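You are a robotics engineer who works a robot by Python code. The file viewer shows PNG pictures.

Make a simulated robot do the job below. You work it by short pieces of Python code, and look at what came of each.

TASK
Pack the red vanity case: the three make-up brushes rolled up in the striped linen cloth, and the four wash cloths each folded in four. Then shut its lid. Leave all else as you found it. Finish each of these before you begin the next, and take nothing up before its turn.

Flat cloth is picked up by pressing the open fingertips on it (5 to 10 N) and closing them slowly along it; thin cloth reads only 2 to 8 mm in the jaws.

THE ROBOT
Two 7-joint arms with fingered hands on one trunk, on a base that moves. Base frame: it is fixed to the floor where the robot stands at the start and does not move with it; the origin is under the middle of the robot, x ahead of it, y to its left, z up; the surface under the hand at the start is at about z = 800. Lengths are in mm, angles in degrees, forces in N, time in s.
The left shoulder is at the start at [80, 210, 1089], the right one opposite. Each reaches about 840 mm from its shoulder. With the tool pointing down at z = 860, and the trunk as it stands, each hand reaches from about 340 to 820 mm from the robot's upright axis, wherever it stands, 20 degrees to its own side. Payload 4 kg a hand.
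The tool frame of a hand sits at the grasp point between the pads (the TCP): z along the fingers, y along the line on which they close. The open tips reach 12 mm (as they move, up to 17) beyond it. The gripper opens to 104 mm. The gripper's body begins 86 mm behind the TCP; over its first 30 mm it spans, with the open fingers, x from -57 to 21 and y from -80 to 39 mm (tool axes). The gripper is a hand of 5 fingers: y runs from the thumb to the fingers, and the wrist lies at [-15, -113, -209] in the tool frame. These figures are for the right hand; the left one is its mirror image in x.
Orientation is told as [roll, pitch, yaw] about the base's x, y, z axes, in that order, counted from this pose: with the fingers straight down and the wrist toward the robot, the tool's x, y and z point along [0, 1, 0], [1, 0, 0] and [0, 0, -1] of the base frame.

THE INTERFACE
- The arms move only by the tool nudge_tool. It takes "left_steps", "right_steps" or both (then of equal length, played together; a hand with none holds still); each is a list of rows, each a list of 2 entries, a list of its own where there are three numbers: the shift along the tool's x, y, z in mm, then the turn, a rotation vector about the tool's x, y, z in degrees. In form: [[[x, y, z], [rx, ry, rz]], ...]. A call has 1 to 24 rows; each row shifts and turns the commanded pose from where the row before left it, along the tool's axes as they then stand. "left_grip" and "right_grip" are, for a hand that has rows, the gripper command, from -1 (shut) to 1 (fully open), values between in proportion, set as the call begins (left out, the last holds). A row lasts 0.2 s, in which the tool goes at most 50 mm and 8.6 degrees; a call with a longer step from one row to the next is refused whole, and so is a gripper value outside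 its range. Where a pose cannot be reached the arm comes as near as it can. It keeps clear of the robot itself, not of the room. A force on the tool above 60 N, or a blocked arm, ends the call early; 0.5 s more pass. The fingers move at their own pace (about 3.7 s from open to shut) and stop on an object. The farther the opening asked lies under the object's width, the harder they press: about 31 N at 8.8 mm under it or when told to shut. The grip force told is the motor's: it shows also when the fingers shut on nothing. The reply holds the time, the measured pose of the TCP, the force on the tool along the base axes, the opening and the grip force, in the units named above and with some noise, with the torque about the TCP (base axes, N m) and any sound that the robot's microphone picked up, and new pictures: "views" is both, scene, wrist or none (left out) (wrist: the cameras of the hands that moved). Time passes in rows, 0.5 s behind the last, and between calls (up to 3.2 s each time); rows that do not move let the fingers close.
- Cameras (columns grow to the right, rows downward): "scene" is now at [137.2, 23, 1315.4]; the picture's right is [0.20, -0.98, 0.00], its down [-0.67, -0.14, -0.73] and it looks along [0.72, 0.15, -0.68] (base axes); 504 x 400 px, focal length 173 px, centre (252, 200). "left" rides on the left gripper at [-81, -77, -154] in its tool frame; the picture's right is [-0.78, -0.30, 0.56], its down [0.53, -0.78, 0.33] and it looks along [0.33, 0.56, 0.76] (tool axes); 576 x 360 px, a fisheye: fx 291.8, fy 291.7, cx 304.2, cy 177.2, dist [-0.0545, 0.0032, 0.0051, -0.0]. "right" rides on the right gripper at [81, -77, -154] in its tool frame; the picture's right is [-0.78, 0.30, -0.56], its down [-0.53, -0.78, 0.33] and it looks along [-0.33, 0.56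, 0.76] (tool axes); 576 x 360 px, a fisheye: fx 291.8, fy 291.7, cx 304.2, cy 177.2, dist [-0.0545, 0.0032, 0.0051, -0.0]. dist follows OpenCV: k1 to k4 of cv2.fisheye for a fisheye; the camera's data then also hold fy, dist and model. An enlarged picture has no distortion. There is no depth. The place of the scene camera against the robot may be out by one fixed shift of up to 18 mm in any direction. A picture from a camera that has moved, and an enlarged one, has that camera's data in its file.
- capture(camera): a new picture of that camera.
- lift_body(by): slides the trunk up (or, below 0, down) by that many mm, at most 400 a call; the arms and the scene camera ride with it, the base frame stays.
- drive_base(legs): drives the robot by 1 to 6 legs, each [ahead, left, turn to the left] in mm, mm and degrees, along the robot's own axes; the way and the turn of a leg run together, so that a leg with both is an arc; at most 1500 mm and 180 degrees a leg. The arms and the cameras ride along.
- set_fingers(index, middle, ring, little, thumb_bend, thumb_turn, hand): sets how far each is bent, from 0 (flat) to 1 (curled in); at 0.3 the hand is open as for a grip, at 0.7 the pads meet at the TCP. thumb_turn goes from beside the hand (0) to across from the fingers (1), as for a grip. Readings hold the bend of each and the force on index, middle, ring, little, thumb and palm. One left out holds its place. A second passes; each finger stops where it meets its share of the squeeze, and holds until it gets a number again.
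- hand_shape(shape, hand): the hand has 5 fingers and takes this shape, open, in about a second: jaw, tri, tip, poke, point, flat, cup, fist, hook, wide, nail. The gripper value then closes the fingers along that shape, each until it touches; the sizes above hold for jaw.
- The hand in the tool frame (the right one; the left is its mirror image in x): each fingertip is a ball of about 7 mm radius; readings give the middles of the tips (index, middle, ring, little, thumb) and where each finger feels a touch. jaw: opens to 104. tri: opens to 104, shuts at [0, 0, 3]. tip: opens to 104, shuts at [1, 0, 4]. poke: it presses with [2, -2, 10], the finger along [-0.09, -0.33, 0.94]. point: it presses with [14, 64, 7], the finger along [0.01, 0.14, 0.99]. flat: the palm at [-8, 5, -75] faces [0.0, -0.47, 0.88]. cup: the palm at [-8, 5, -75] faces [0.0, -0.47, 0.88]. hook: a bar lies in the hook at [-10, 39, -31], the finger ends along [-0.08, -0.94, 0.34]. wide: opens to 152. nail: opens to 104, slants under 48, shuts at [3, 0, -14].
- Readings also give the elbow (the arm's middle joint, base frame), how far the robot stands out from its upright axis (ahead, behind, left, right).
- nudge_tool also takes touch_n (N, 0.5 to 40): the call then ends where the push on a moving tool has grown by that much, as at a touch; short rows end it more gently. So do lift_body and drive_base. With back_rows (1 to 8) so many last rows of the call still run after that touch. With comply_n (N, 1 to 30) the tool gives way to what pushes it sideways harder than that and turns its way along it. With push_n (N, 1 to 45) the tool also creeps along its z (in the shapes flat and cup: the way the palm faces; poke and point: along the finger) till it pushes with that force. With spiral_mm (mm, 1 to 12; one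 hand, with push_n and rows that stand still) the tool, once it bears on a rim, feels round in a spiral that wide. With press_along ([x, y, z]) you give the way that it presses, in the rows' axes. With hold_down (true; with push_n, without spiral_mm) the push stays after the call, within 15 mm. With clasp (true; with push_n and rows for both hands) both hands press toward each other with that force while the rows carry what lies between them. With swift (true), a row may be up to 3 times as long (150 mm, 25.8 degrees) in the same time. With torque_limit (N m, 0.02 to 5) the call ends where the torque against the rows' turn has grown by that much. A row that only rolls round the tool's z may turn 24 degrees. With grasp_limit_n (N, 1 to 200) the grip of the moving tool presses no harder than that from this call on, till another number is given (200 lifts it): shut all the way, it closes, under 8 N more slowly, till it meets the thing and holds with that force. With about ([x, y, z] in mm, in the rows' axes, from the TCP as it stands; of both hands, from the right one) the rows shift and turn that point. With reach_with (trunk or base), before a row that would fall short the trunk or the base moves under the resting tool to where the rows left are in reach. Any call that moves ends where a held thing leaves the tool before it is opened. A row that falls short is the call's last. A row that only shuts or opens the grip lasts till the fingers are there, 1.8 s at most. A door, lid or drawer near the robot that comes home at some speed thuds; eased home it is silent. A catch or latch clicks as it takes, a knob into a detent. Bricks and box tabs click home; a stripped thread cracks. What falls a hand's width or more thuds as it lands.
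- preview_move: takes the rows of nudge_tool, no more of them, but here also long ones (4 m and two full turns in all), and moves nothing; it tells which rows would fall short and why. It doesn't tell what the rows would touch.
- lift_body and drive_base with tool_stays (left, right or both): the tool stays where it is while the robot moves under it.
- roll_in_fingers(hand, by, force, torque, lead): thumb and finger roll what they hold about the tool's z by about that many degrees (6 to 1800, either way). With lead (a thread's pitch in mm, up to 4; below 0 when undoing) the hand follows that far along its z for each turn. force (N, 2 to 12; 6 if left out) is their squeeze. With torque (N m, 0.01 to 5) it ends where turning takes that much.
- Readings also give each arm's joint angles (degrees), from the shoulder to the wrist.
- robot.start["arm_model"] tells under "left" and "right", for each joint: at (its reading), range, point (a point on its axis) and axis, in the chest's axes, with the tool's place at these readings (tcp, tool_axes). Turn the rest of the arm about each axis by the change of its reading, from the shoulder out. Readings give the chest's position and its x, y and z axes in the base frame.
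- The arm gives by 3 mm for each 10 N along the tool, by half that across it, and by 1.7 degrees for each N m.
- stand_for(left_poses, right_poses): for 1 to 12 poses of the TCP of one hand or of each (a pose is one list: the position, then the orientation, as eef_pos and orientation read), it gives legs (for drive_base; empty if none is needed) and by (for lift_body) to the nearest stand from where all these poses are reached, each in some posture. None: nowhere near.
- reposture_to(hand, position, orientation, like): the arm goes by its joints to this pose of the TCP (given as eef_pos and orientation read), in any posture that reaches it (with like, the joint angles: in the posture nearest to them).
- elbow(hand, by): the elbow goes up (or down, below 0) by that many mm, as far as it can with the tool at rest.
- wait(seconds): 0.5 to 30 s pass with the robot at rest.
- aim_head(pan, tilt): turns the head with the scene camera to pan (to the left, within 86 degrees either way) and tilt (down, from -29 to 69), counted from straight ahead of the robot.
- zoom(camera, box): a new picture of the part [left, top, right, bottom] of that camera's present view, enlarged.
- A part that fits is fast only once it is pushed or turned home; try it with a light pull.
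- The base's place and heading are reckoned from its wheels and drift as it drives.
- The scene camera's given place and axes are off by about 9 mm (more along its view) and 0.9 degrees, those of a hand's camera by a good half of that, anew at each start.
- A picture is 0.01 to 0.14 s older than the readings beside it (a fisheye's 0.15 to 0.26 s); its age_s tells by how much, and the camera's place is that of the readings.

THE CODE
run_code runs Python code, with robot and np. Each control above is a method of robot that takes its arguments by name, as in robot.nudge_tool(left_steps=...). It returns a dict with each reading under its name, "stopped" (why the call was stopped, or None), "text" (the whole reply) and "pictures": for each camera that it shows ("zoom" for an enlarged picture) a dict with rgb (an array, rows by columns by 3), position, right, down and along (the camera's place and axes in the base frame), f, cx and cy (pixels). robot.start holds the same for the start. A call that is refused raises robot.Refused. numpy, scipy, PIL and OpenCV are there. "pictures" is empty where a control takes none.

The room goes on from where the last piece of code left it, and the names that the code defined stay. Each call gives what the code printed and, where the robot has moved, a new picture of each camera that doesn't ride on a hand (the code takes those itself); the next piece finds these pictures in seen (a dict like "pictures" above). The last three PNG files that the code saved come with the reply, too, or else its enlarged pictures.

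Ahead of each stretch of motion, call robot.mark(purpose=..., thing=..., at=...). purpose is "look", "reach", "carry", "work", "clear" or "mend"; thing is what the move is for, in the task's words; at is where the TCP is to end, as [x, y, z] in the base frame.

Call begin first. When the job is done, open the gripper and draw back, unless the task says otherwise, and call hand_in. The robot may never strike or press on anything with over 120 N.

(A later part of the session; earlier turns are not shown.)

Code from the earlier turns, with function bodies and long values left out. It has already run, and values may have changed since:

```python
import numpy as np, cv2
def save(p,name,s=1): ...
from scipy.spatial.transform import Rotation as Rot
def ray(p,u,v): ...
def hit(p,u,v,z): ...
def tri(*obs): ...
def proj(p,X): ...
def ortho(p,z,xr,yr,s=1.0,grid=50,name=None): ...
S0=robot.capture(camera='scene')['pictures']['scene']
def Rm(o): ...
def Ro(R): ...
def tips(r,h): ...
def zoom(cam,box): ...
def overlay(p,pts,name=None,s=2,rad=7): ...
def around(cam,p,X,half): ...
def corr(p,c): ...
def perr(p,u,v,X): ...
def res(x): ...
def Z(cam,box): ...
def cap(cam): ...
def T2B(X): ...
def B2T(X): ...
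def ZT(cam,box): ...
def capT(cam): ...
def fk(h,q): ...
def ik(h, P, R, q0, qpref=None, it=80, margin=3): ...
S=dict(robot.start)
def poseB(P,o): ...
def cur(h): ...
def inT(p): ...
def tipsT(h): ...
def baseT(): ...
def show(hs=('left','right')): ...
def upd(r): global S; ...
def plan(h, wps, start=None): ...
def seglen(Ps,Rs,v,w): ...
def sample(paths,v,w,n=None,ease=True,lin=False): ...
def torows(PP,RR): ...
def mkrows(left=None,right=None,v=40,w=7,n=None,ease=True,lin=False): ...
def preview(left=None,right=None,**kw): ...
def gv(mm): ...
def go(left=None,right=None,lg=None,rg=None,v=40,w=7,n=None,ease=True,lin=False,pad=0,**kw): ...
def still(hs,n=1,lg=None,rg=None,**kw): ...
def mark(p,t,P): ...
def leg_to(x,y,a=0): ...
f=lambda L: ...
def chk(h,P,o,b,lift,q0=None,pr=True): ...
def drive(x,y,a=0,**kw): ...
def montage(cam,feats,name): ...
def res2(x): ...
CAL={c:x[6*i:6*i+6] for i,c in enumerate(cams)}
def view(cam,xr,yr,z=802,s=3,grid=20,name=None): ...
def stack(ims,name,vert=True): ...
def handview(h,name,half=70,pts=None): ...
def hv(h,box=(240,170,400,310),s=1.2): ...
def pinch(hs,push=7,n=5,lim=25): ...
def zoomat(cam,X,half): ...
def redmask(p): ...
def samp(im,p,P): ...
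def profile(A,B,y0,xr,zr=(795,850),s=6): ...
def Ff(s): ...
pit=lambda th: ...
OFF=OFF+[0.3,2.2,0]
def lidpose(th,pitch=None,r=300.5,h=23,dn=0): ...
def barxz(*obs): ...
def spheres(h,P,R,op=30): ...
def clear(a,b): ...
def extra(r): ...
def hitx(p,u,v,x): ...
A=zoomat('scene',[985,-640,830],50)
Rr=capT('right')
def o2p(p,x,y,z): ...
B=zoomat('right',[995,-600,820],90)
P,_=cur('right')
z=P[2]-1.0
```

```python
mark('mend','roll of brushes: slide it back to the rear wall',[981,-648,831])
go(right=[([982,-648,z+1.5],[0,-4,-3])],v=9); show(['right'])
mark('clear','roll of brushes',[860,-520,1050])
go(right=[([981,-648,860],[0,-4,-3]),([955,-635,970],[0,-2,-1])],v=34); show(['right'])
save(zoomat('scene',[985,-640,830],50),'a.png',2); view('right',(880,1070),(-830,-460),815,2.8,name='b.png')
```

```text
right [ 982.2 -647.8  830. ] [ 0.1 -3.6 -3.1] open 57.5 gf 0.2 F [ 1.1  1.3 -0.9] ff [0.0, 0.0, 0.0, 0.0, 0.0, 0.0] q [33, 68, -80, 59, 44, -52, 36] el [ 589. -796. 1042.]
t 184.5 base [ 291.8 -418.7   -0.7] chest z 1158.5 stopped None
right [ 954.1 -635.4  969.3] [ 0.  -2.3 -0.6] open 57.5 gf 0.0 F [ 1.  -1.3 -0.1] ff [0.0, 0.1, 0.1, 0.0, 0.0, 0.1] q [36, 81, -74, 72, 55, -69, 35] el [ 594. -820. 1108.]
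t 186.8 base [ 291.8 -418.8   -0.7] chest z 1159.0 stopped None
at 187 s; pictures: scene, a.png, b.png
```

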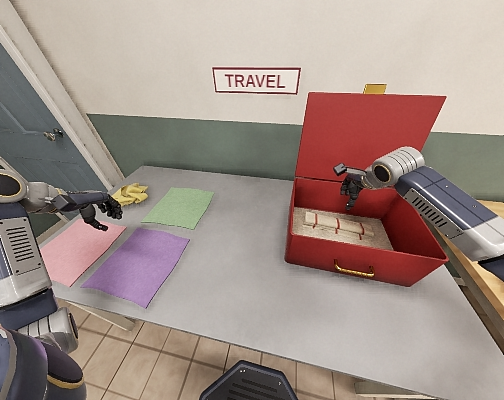

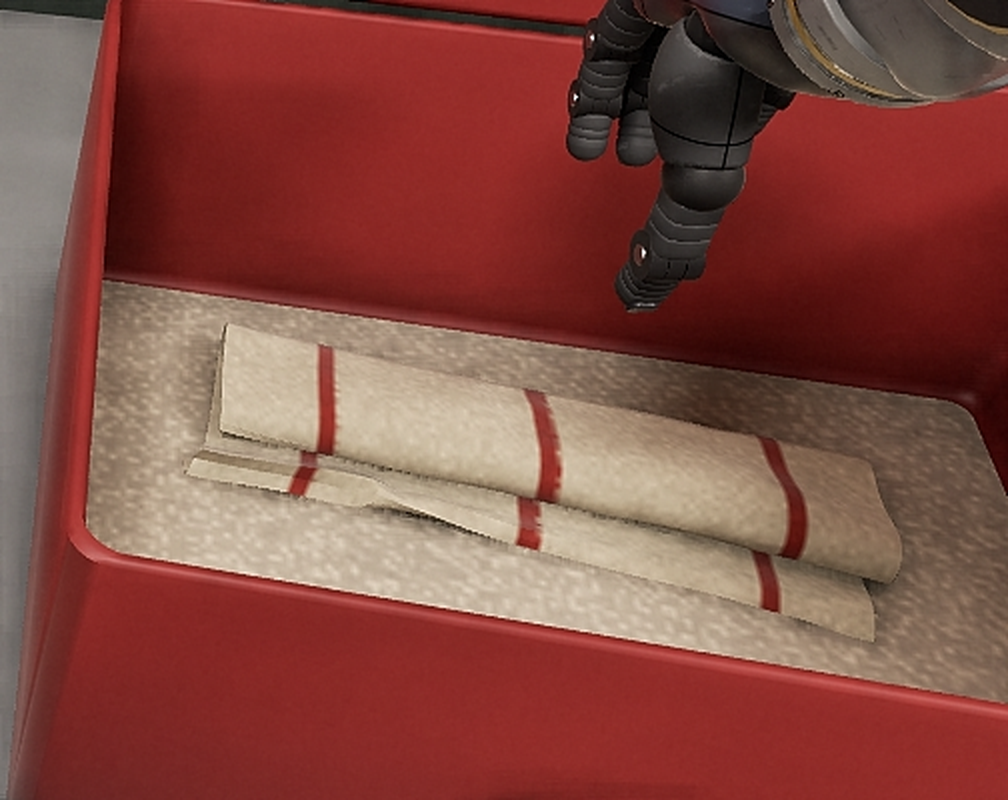

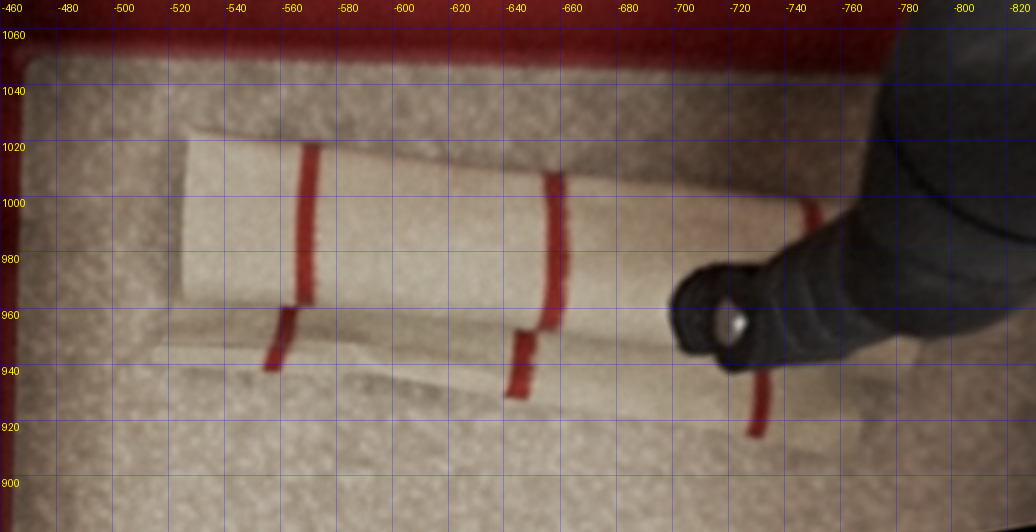

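```python
def rimclear(h,P,o,op=0):
    c,rr=spheres(h,np.array(P,float),Rm(o),op); out=[]
    # walls as thin plates up to z=963
    def plate(ax,val,lo,hi):
        oth=1-ax; d=np.stack([c[:,ax]-val,np.maximum(np.maximum(lo-c[:,oth],c[:,oth]-hi),0),np.maximum(c[:,2]-963,0)],1); return round((np.linalg.norm(d,axis=1)-rr-3).min())
    return dict(front=plate(0,767,-850,-455),back=plate(0,1058,-850,-455),left=plate(1,-457,765,1060),right=plate(1,-848,765,1060))
for P,o in (([992,-650,837],[0,12,-4]),([920,-648,837],[0,24,-3]),([850,-648,837],[0,30,-2]),([803,-648,837],[0,33,-1])):
    print(rimclear('right',P,o)); chk('right',P,o,baseT(),70)
mark('work','roll of brushes: wind it up against the front wall',[805,-648,836])
go(right=[([980,-647,890],[0,8,-3]),([990,-650,846],[0,12,-4.5])],rg=0,v=26,pad=3)
r=go(right=[([990,-650,829],[0,12,-4.5])],n=5,ease=False,touch_n=5); show(['right']); print(tipsT('right').round())
save(zoomat('right',[975,-610,820],110),'b.png',1.6)
```

```text
{'front': 124, 'back': 8, 'left': 87, 'right': 133}
r [ 992 -650  837] [ 0 12 -4] OK [ 17  72 -61  33  49 -66  17] el [ 629. -734. 1056.] wr [ 921. -660. 1065.]
{'front': 111, 'back': 68, 'left': 90, 'right': 135}
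r [ 920 -648  837] [ 0 24 -3] OK [ 23  69 -62  45  52 -81  19] el [ 614. -757. 1045.] wr [ 898. -662. 1074.]
{'front': 50, 'back': 133, 'left': 91, 'right': 136}
r [ 850 -648  837] [ 0 30 -2] OK [ 31  65 -65  62  53 -91  24] el [ 584. -788. 1024.] wr [ 853. -663. 1075.]
{'front': 8, 'back': 177, 'left': 90, 'right': 137}
r [ 803 -648  837] [ 0 33 -1] OK [ 37  62 -68  72  54 -96  26] el [ 561. -806. 1011.] wr [ 819. -663. 1074.]
right [ 991.  -649.8  831.2] [ 0.2 12.2 -4.4] open 0.0 gf 11.2 F [-0.8 -1.3  2.8] ff [0.1, 0.0, 0.1, 0.1, 0.0, 0.0] q [19, 75, -74, 34, 61, -62, 19] el [ 634. -742. 1076.]
t 190.5 base [ 291.8 -418.8   -0.7] chest z 1159.6 stopped None
[[ 991. -644.  827.]
 [ 990. -660.  829.]
 [ 989. -677.  830.]
 [ 992. -692.  842.]
 [ 984. -650.  831.]]
at 190 s; pictures: scene, b.png
```

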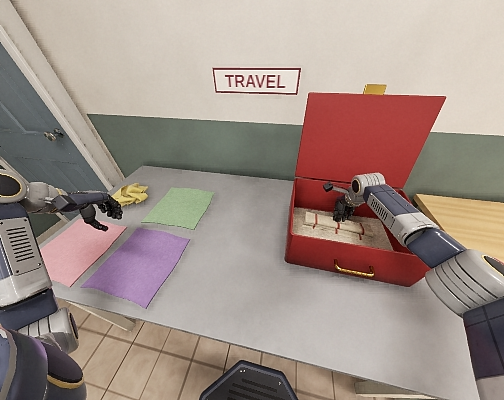

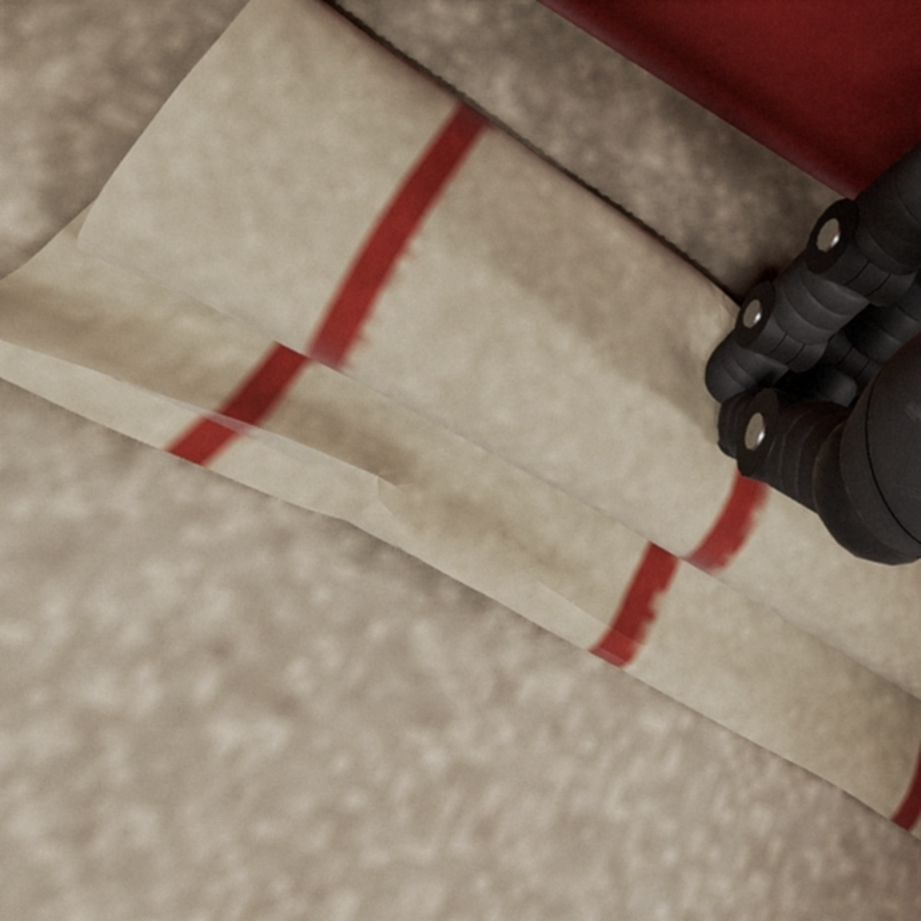

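```python
go(right=[([905,-647,830.3],[0,23,-3])],v=9); show(['right'])
save(zoomat('right',[895,-610,820],130),'b.png',1.6); view('right',(800,990),(-830,-460),815,2.8,name='a.png')
```

```text
right [ 905.2 -647.3  830. ] [-0.1 22.6 -3.3] open 0.0 gf 11.1 F [ 1.2 -2.7  3.4] ff [0.0, 0.0, 0.0, 0.1, 0.0, 0.0] q [29, 72, -77, 53, 62, -76, 25] el [ 606. -785. 1064.]
t 192.9 base [ 291.8 -418.7   -0.7] chest z 1159.0 stopped None
at 193 s; pictures: scene, b.png, a.png
```

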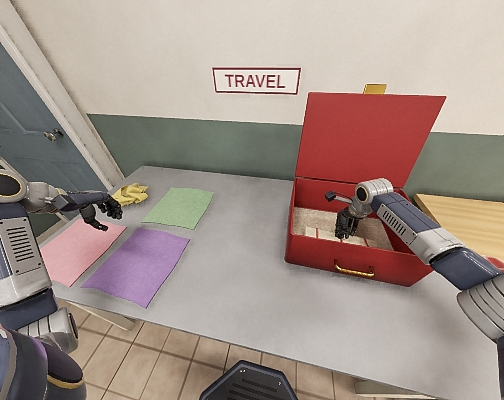

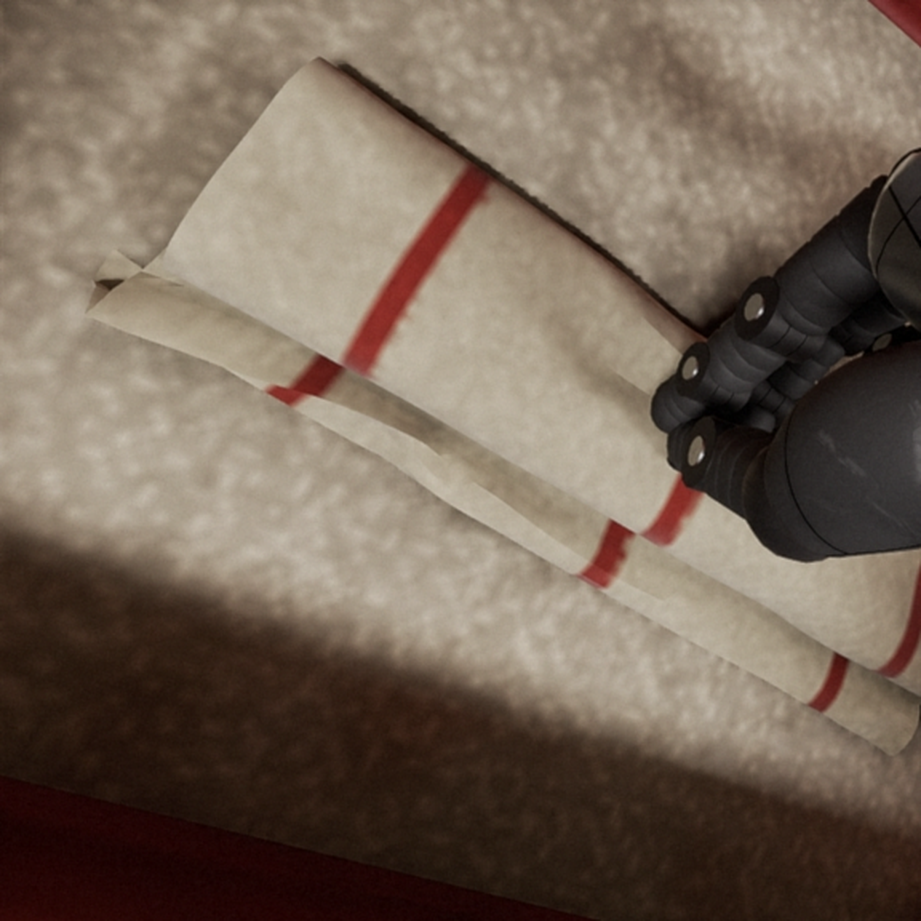

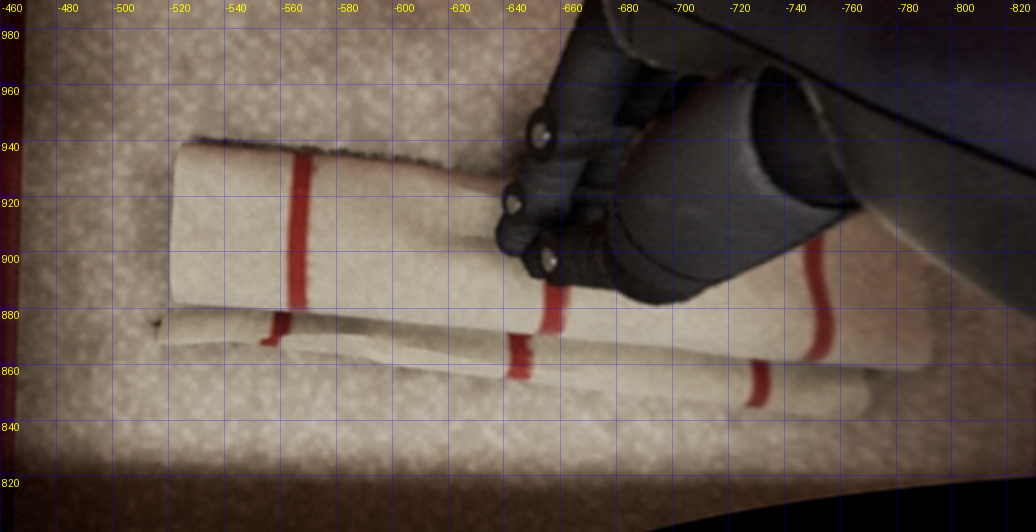

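```python
go(right=[([824,-645,830],[0,32,-1.5])],v=10); show(['right'])
r=go(right=[([808,-645,830],[0,33,-1])],n=4,ease=False,touch_n=6); show(['right'])
save(zoomat('right',[810,-610,820],130),'b.png',1.6); view('right',(740,930),(-830,-460),815,2.8,name='a.png')
```

```text
right [ 824.5 -644.8  830.7] [ 0.2 32.  -1.3] open 0.0 gf 11.5 F [ 2.9 -1.6  3.4] ff [0.0, 0.7, 0.0, 0.0, 0.1, 0.0] q [37, 70, -79, 67, 65, -87, 29] el [ 580. -813. 1053.]
t 195.3 base [ 291.8 -418.8   -0.7] chest z 1158.9 stopped None
right [ 808.5 -644.8  830.6] [-0.3 32.9 -1.1] open 0.0 gf 11.2 F [ 3.6 -1.8  5. ] ff [0.1, 1.4, 0.0, 0.0, 0.0, 0.0] q [39, 69, -80, 71, 65, -89, 30] el [ 574. -819. 1049.]
t 196.5 base [ 291.8 -418.7   -0.7] chest z 1159.0 stopped None
at 197 s; pictures: scene, b.png, a.png
```

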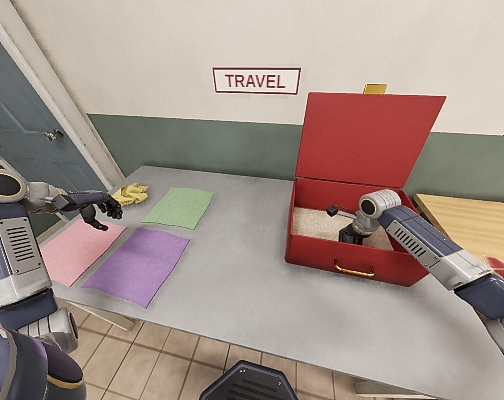

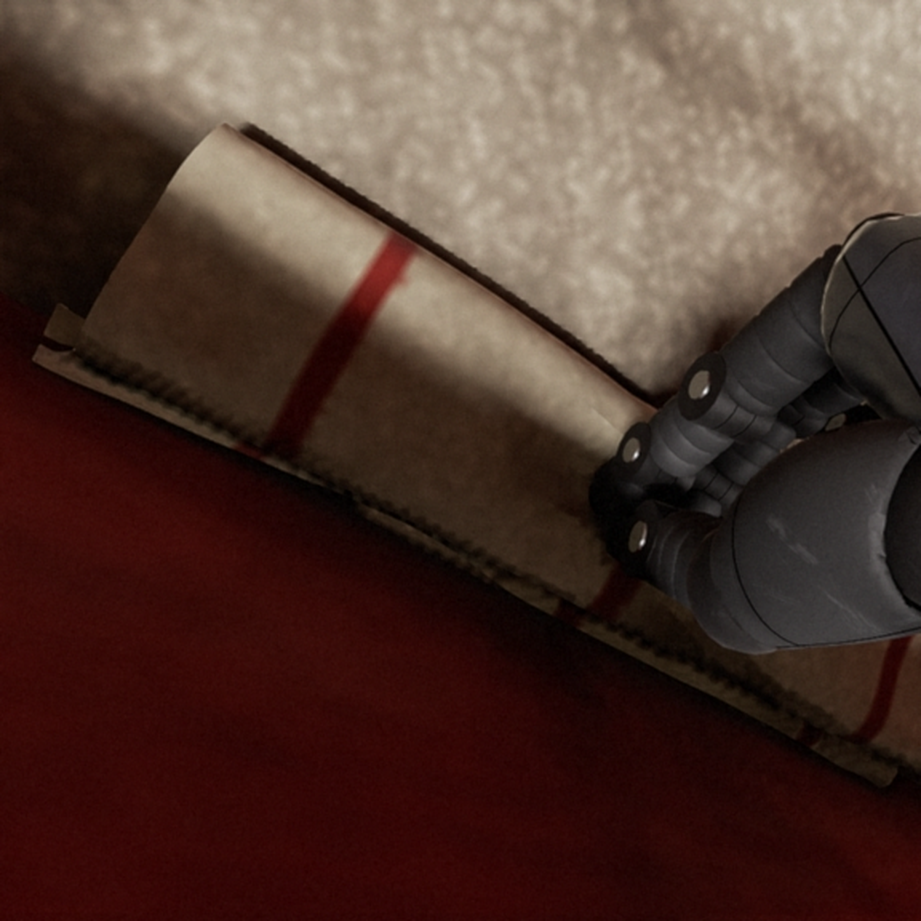

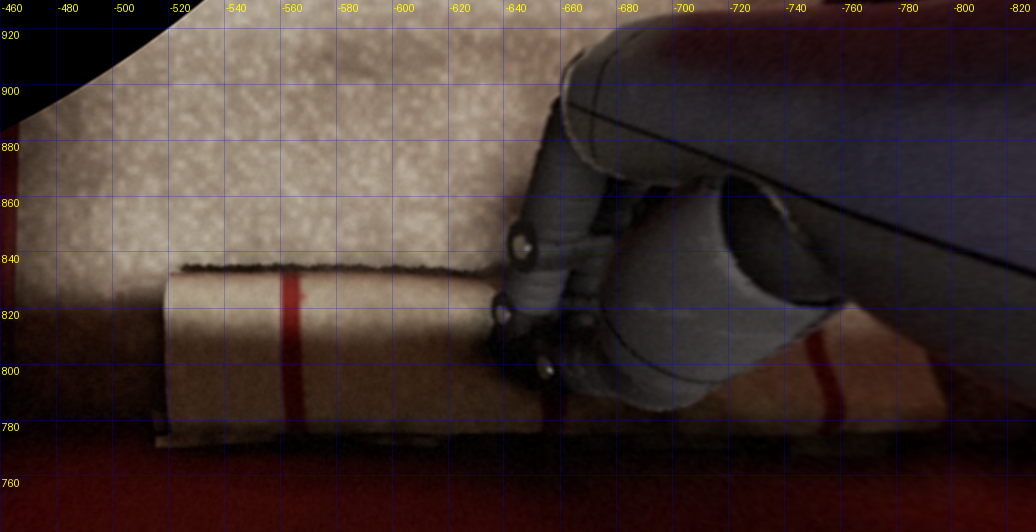

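```python
S0c=inT(corr(S0,CAL['scene'])); S0c['position']=S0c['position']-OFF
print('leg foot',hit(S0c,183,304,0).round(),'door bottom',hit(S0c,88,250,0).round(),hit(S0c,120,222,0).round(), 'left wall/floor',hit(S0c,0,300,0).round())
mark('clear','roll of brushes',[800,-540,1040])
go(right=[([815,-645,870],[0,32,-1]),([850,-635,975],[0,22,3])],v=32)
A=zoomat('right',[800,-640,820],170); save(A,'a.png',1.6); view('right',(740,930),(-830,-460),815,2.8,name='b.png')
show(['right'])
```

```text
leg foot [564. 460.   0.] door bottom [1003. 1407.    0.] [1319. 1303.    0.] left wall/floor [ 616. 1756.    0.]
right [ 849.8 -636.   973. ] [ 0.2 22.6  3. ] open 0.0 gf 3.3 F [-1.3 -1.7  0.8] ff [0.1, 0.0, 0.1, 0.0, 0.1, 0.0] q [36, 83, -70, 73, 70, -94, 28] el [ 595. -821. 1118.]
t 198.4 base [ 291.8 -418.8   -0.7] chest z 1159.0 stopped None
at 198 s; pictures: scene, a.png, b.png
```

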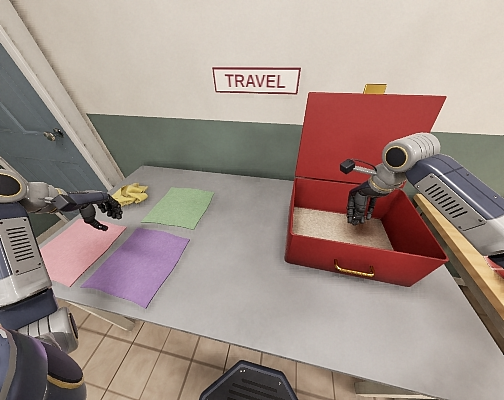

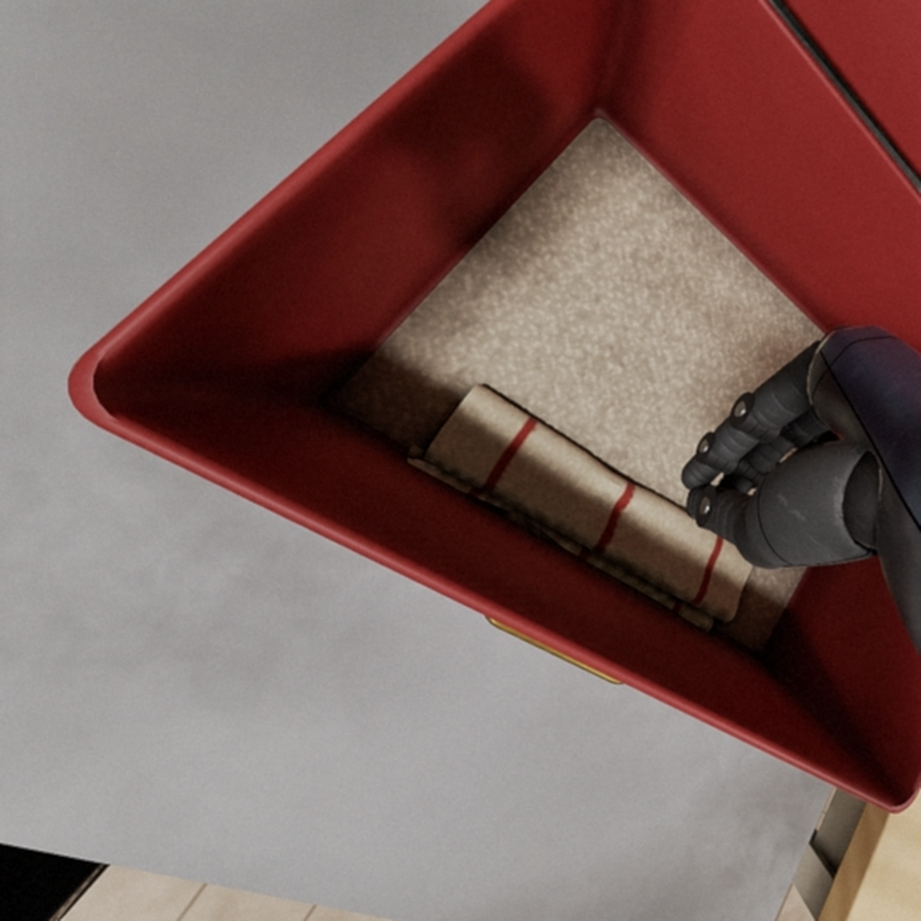

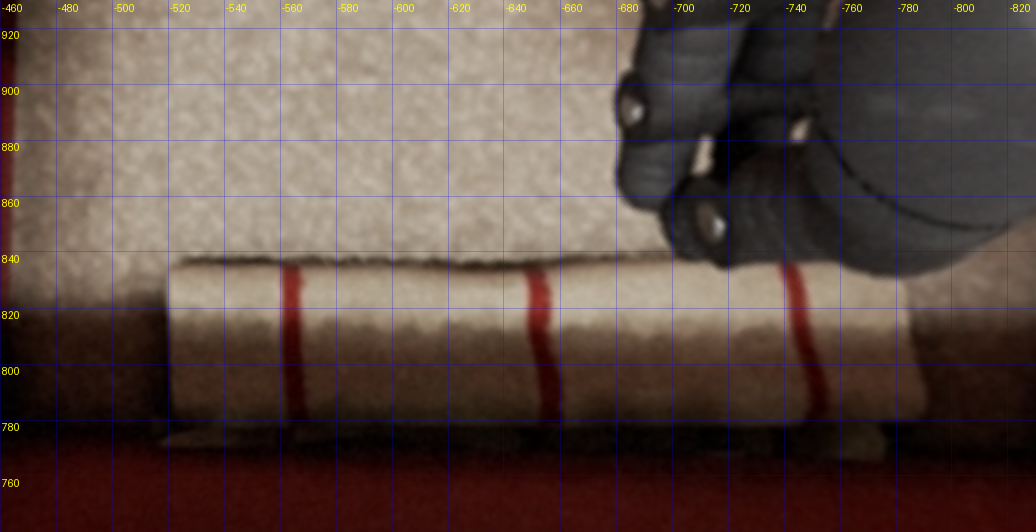

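```python
def rel(P,o=None):
    b=baseT(); R=Rot.from_euler('z',b[2],degrees=True); Q=R.apply([P[0],P[1],0])+[b[0],b[1],P[2]]
    return Q if o is None else (Q,[o[0],o[1],o[2]+b[2]])
mark('reach','purple wash cloth',[575,-45,890])
go(right=[([800,-615,1020],[0,14,7]),([700,-560,1000],[0,2,12]),rel([385,-105,900],[0,-5,15])],
   left=[([695,10,975],[0,0,-3]),([685,-150,950],[0,-2,-10]),rel([385,105,900],[0,-5,-15])],lg=28,rg=28,v=42)
drive(210,57); show()
view('scene',(500,1130),(-130,520),805,1.8,50,name='a.png')
```

```text
left [599.6 150.  900.1] [ -0.1  -4.9 -15.4] open 30.1 gf 0.0 F [ 0.7 -1.1  0.7] ff [0.0, 0.1, 0.0, 0.0, 0.0, 0.0] q [53, 21, -78, 134, 10, -96, 22] el [344. 357. 878.]
right [597.5 -59.9 899.6] [-0.  -5.4 14.8] open 27.6 gf 0.1 F [-0.4 -1.8  0.1] ff [0.0, 0.0, 0.1, 0.0, 0.0, 0.0] q [56, 64, -100, 134, 27, -81, 62] el [ 427. -395. 1029.]
t 204.2 base [212.6  48.9  -0.6] chest z 1159.1 stopped None
at 204 s; pictures: scene, a.png
```

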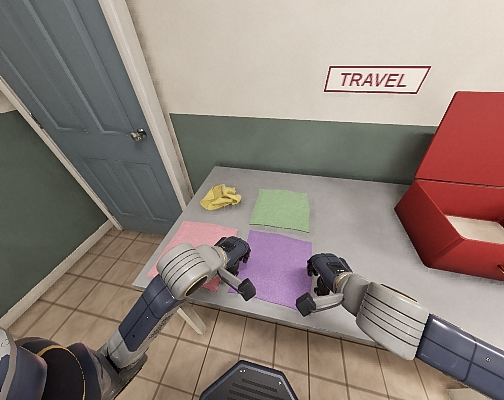

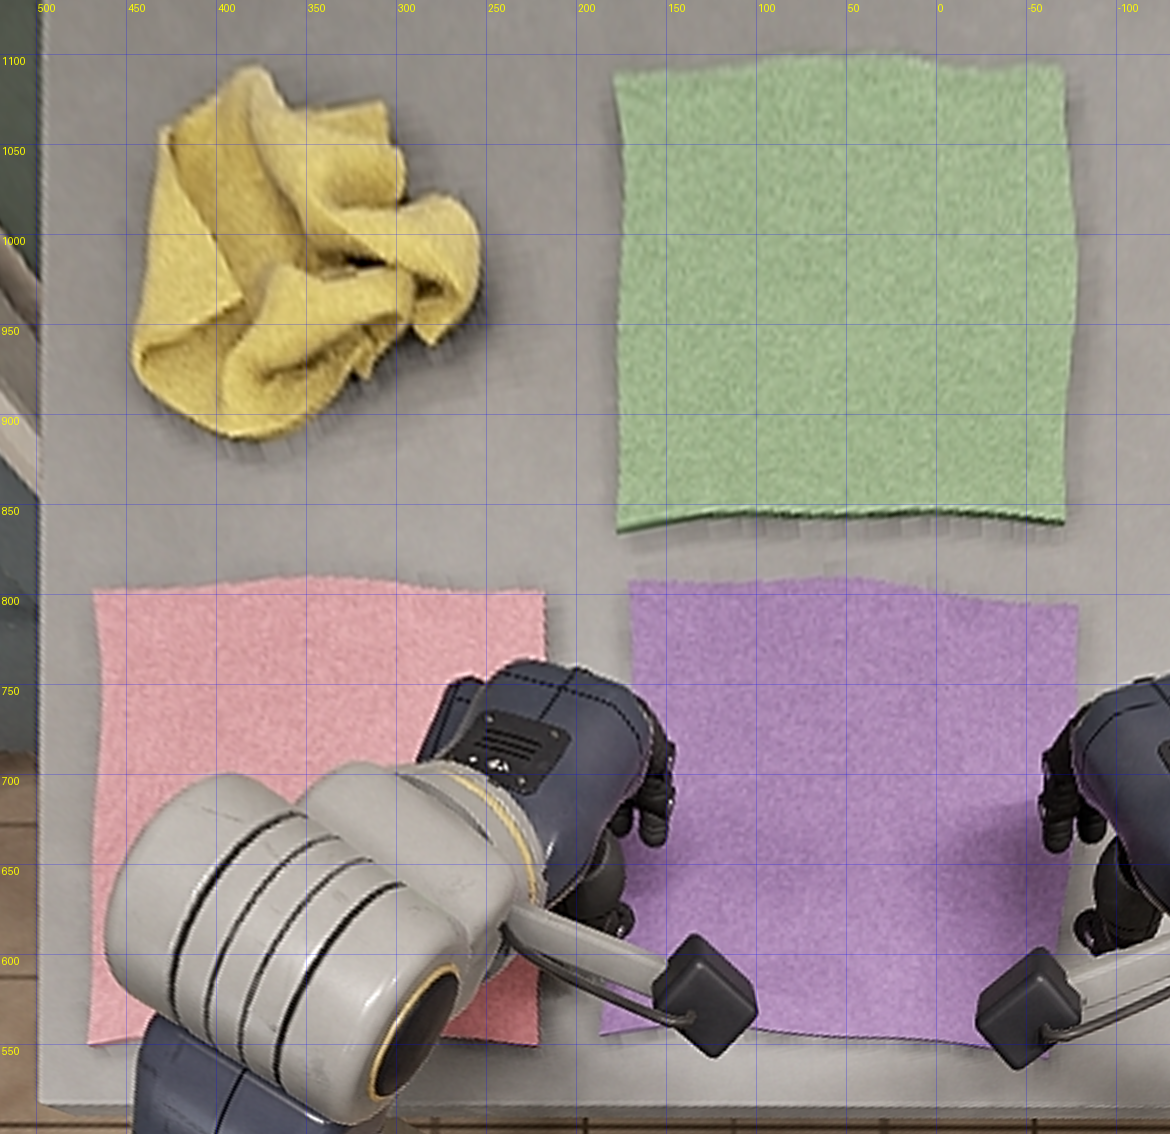

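```python
OFF=OFF+[0.5,1.8,0]
def by_thumb(xy,o,z,op=28):
    d=Rm(o)@np.array([0,-(op/2+7.5),3]); return np.array([xy[0]-d[0],xy[1]-d[1],z])
oL=[0,-5,-17]; oR=[0,-5,13]
PL=by_thumb((553.5,168),oL,828); PR=by_thumb((541.5,-39),oR,828)
mark('reach','near corners of the purple wash cloth',PR-[0,0,13])
go(left=[(PL+[0,0,20],oL),(PL,oL)],right=[(PR+[0,0,20],oR),(PR,oR)],v=26); show(); print(tipsT('left').round(),tipsT('right').round())
stack([view('left',(510,630),(50,220),805,4),view('right',(510,630),(-100,70),805,4)],'a.png',False)
```

```text
left [574.1 161.7 828.2] [  0.2  -5.1 -17.2] open 30.1 gf 0.0 F [ 0.8 -0.6  2.1] ff [0.0, 0.1, 0.0, 0.0, 0.0, 0.1] q [89, 34, -125, 132, 6, -73, 33] el [283. 438. 916.]
right [561.8 -34.  827.7] [ 0.2 -5.3 13.1] open 27.6 gf 0.0 F [-0.5 -1.3  2.7] ff [0.1, 0.1, 0.0, 0.0, 0.0, 0.1] q [56, 55, -122, 131, 4, -79, 74] el [ 418. -377.  995.]
t 205.9 base [213.   50.8  -0.6] chest z 1159.2 stopped None
[[593. 150. 825.]
 [598. 166. 825.]
 [603. 182. 830.]
 [608. 196. 843.]
 [554. 168. 823.]] [[580. -23. 825.]
 [585. -40. 826.]
 [589. -55. 830.]
 [592. -70. 842.]
 [541. -39. 823.]]
at 206 s; pictures: scene, a.png
```

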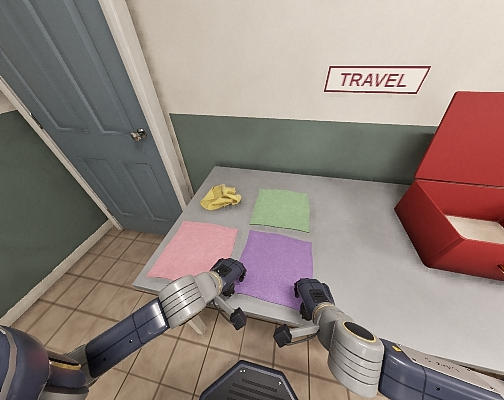

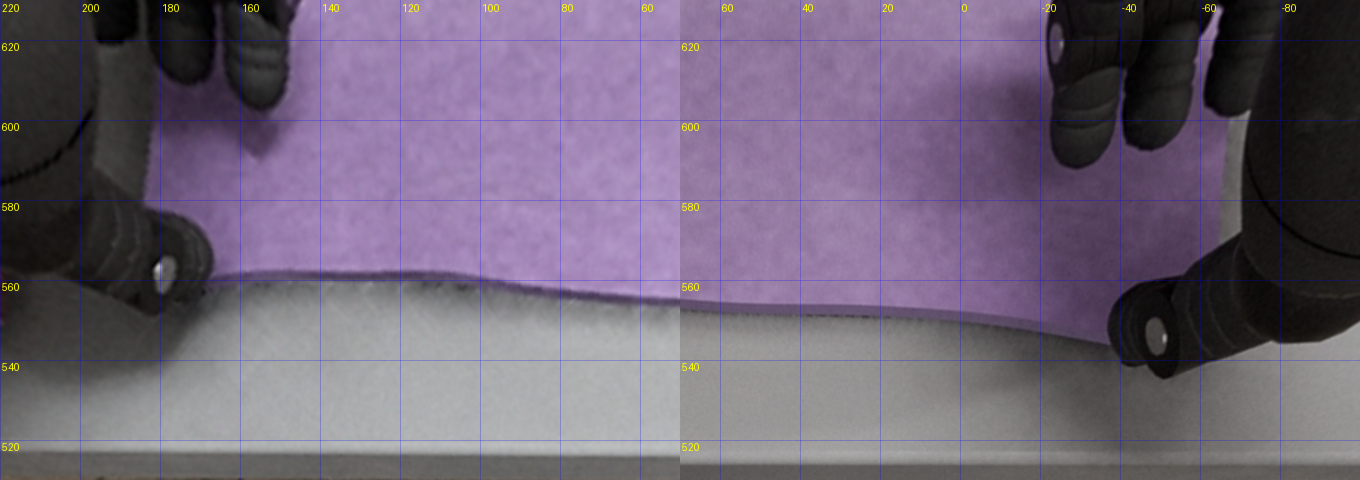

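```python
mark('work','purple wash cloth: pinch its near corners',[558,-34,814])
go(left=[([572.5,162,816],oL)],right=[([558.5,-34,815.5],oR)],n=2,ease=False)
still(['left','right'],n=2,push_n=7); show(); print(tipsT('left').round(),tipsT('right').round())
still(['left','right'],n=5,lg=0,rg=0,push_n=7,grasp_limit_n=25); show()
stack([hv('left'),hv('right')],'a.png',False)
```

```text
left [572.6 161.9 813.3] [ -0.3  -5.  -16.8] open 21.9 gf 1.0 F [ 0.9 -2.4  6.1] ff [0.0, 0.0, 0.0, 0.1, 0.0, 0.0] q [88, 38, -127, 130, 5, -69, 39] el [288. 454. 929.]
right [558.9 -34.3 813.9] [ 0.  -4.6 12.8] open 28.1 gf 0.0 F [-0.7  0.4  8.4] ff [0.0, 0.0, 0.0, 0.0, 6.1, 0.0] q [56, 54, -124, 129, 2, -78, 75] el [ 416. -376.  992.]
t 207.8 base [213.   50.8  -0.6] chest z 1159.1 stopped None
[[587. 152. 811.]
 [593. 167. 812.]
 [592. 183. 814.]
 [598. 198. 826.]
 [558. 165. 811.]] [[578. -24. 811.]
 [582. -40. 812.]
 [586. -55. 816.]
 [589. -70. 828.]
 [538. -39. 809.]]
left [572.4 159.2 813.1] [ -0.6  -5.2 -17. ] open 5.3 gf 25.3 F [ 0.6 -4.6  7. ] ff [0.0, 0.1, 0.1, 0.0, 0.0, 0.0] q [88, 38, -127, 130, 5, -68, 39] el [289. 454. 928.]
right [558.6 -31.8 814.2] [ 0.3 -5.  12.8] open 0.0 gf 25.1 F [0.8 2.4 7.1] ff [0.1, 0.0, 0.0, 0.0, 0.0, 0.1] q [56, 54, -124, 129, 1, -78, 75] el [ 416. -375.  990.]
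t 210.5 base [213.   50.8  -0.6] chest z 1159.1 stopped None
at 211 s; pictures: scene, a.png
```

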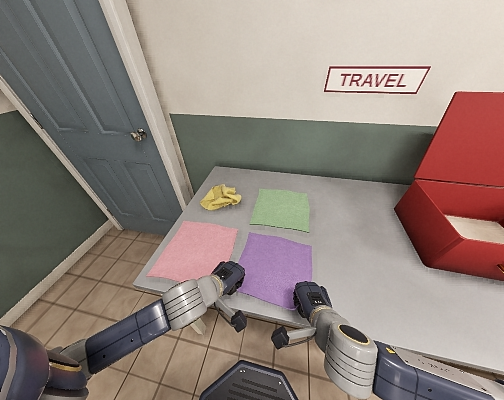

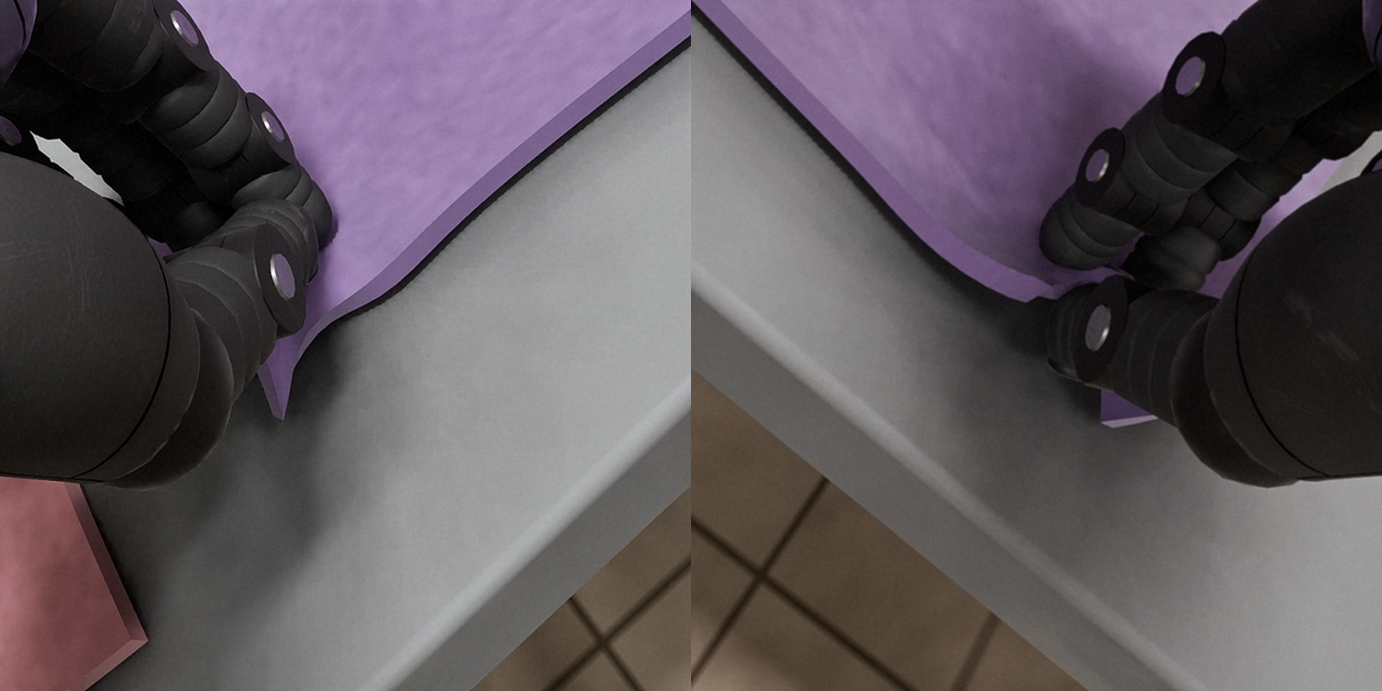

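```python
print(S['left_fingertips'],S['right_fingertips'])
mark('work','purple wash cloth: fold it in half',[785,-48,822])
go(left=[([576,160,832],oL),([590,160,858],oL)],right=[([562,-32,832],oR),([577,-33,858],oR)],v=14); show()
stack([hv('left',(220,140,420,340)),hv('right',(220,140,420,340))],'a.png',False); save(zoomat('scene',[640,60,830],70),'b.png',2)
```

```text
[[-2.8, 11.1, 4.5], [11.1, 6.8, 2.9], [27.7, 4.3, -0.1], [42.7, 6.3, -12.3], [-0.5, 4.1, -3.1]] [[7.4, 6.0, 5.6], [-9.8, 4.4, 3.8], [-27.0, -0.7, 0.4], [-42.1, 2.6, -12.5], [-0.1, -8.4, 3.2]]
STOP: stopped in row 4 (left hand): the held thing left the tool; the commanded pose is now the measured one
left [584.6 162.4 845.3] [  0.3  -4.5 -16.6] open 0.0 gf 3.9 F [-0.  -1.9 -2.7] ff [0.0, 0.1, 0.1, 0.0, 0.0, 0.0] q [80, 34, -114, 132, 10, -78, 33] el [308. 434. 913.]
right [571.2 -34.7 845.9] [-0.3 -4.8 12.9] open 0.0 gf 25.4 F [-0.8 -1.4  0.4] ff [0.0, 0.0, 0.0, 0.0, 0.0, 0.1] q [53, 55, -115, 132, 9, -83, 70] el [ 426. -372.  995.]
t 211.6 base [213.   50.8  -0.6] chest z 1159.0 stopped stopped in row 4 (left hand): the held thing left the tool; the commanded pose is now the measured one
at 212 s; pictures: scene, a.png, b.png
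```

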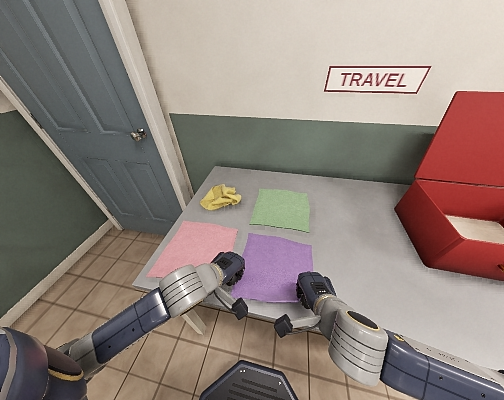

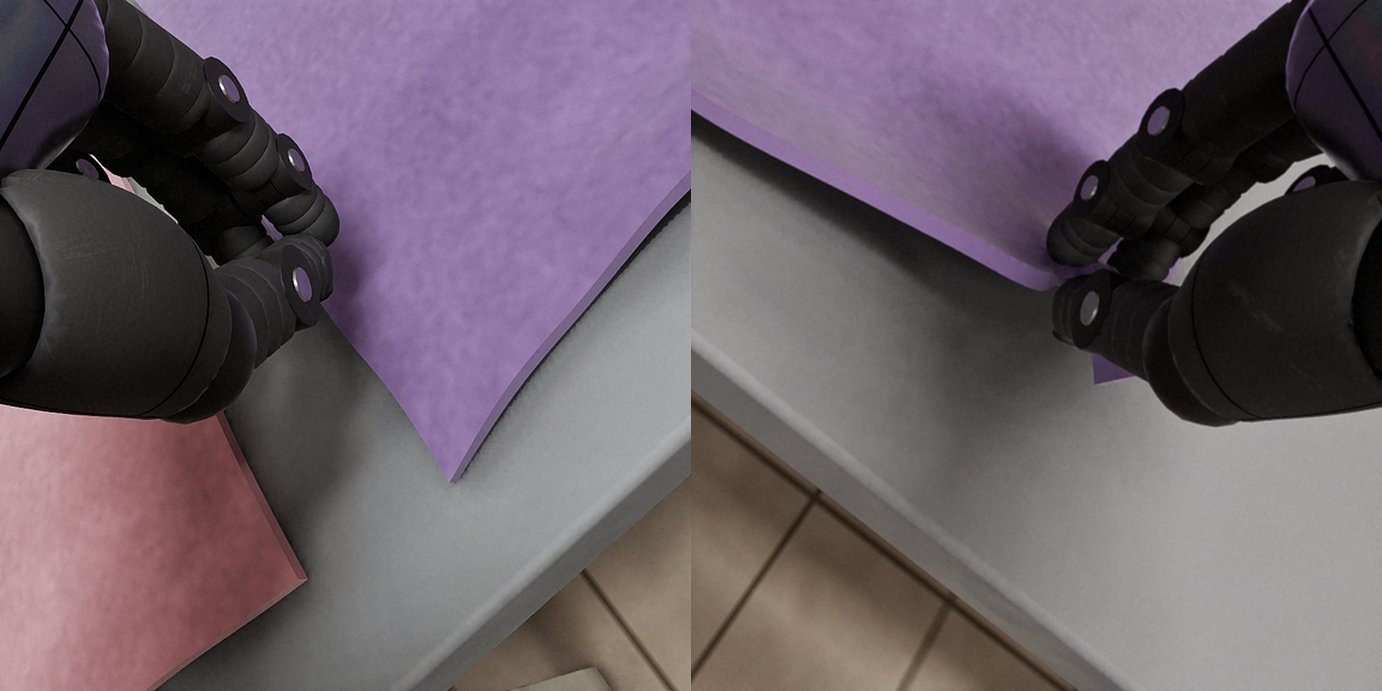

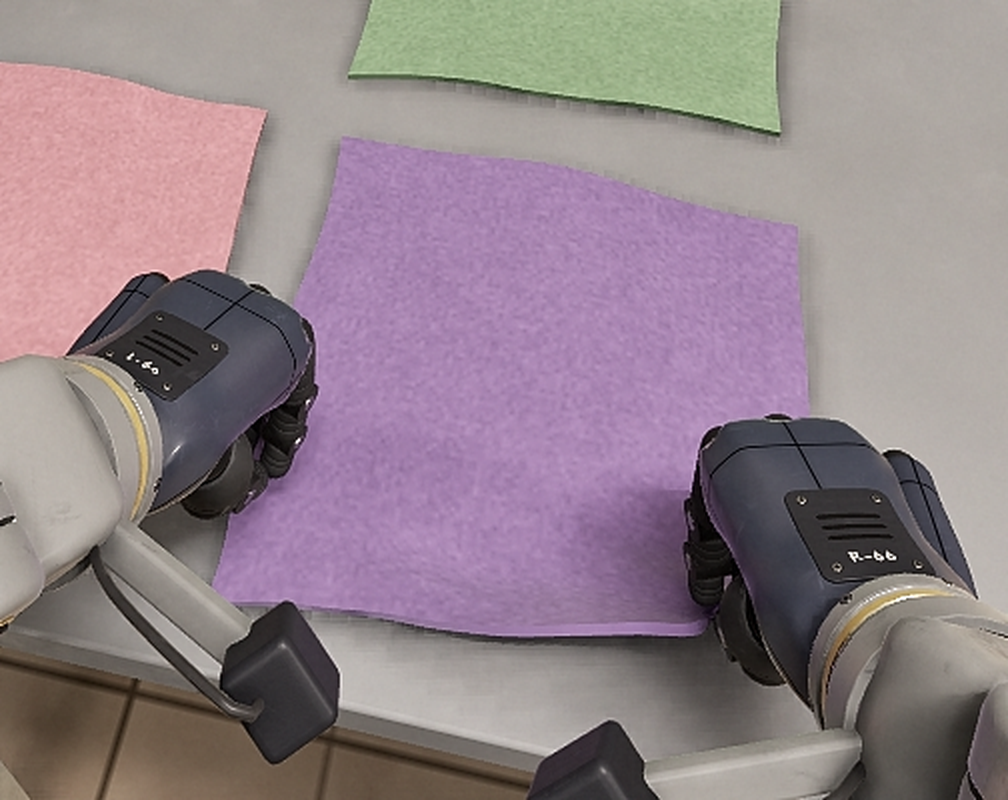

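```python
stack([view('left',(500,640),(40,220),805,4)],'a.png'); view('scene',(500,850),(-130,240),805,2.6,name='b.png')
```

```text
at 212 s; pictures: a.png, b.png
```

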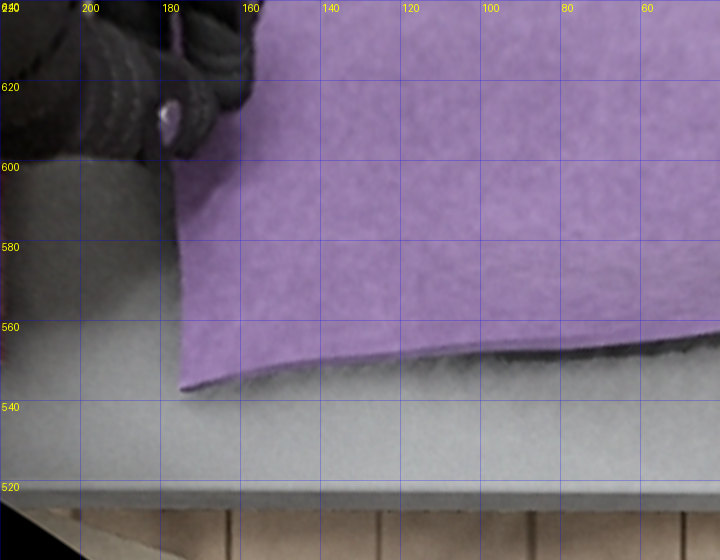

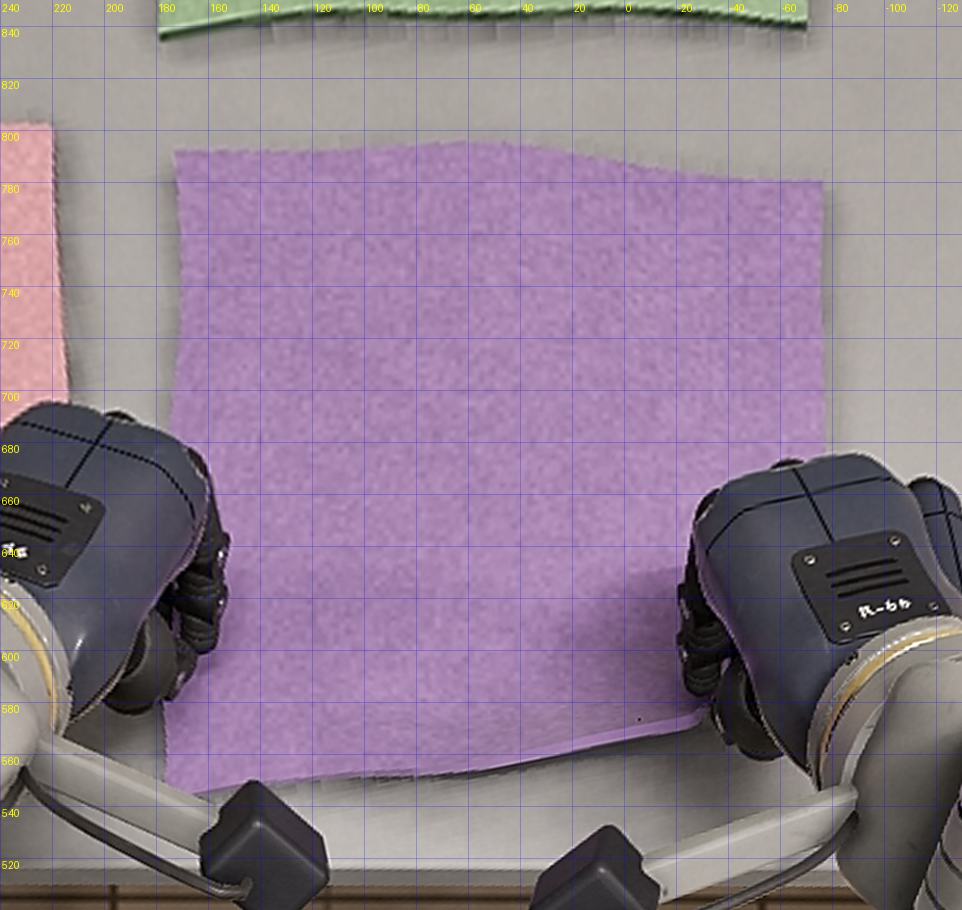

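```python
import inspect
print(cur('left'), cur('right'), baseT())
```

```text
(array([584.6, 162.4, 845.3]), array([[ 0.3,  1. ,  0.1],
       [ 1. , -0.3, -0. ],
       [ 0. ,  0.1, -1. ]])) (array([571.2, -34.7, 845.9]), array([[-0.2,  1. ,  0.1],
       [ 1. ,  0.2,  0. ],
       [-0. ,  0.1, -1. ]])) [213.   50.8  -0.6]
at 212 s; pictures: none, as the robot has not moved
```

```python
show()
p=capT('scene'); save(p,'sc.png',2)
im=view('scene',(500,860),(-130,260),z=805,s=2.4,grid=20,name='a.png')
im=view('left',(500,660),(90,230),z=805,s=5,grid=10,name='b.png')
```

```text
left [584.6 162.4 845.3] [  0.3  -4.5 -16.6] open 0.0 gf 3.9 F [-0.  -1.9 -2.7] ff [0.0, 0.1, 0.1, 0.0, 0.0, 0.0] q [80, 34, -114, 132, 10, -78, 33] el [308. 434. 913.]
right [571.2 -34.7 845.9] [-0.3 -4.8 12.9] open 0.0 gf 25.4 F [-0.8 -1.4  0.4] ff [0.0, 0.0, 0.0, 0.0, 0.0, 0.1] q [53, 55, -115, 132, 9, -83, 70] el [ 426. -372.  995.]
t 211.6 base [213.   50.8  -0.6] chest z 1159.0 stopped stopped in row 4 (left hand): the held thing left the tool; the commanded pose is now the measured one
at 212 s; pictures: sc.png, a.png, b.png
```

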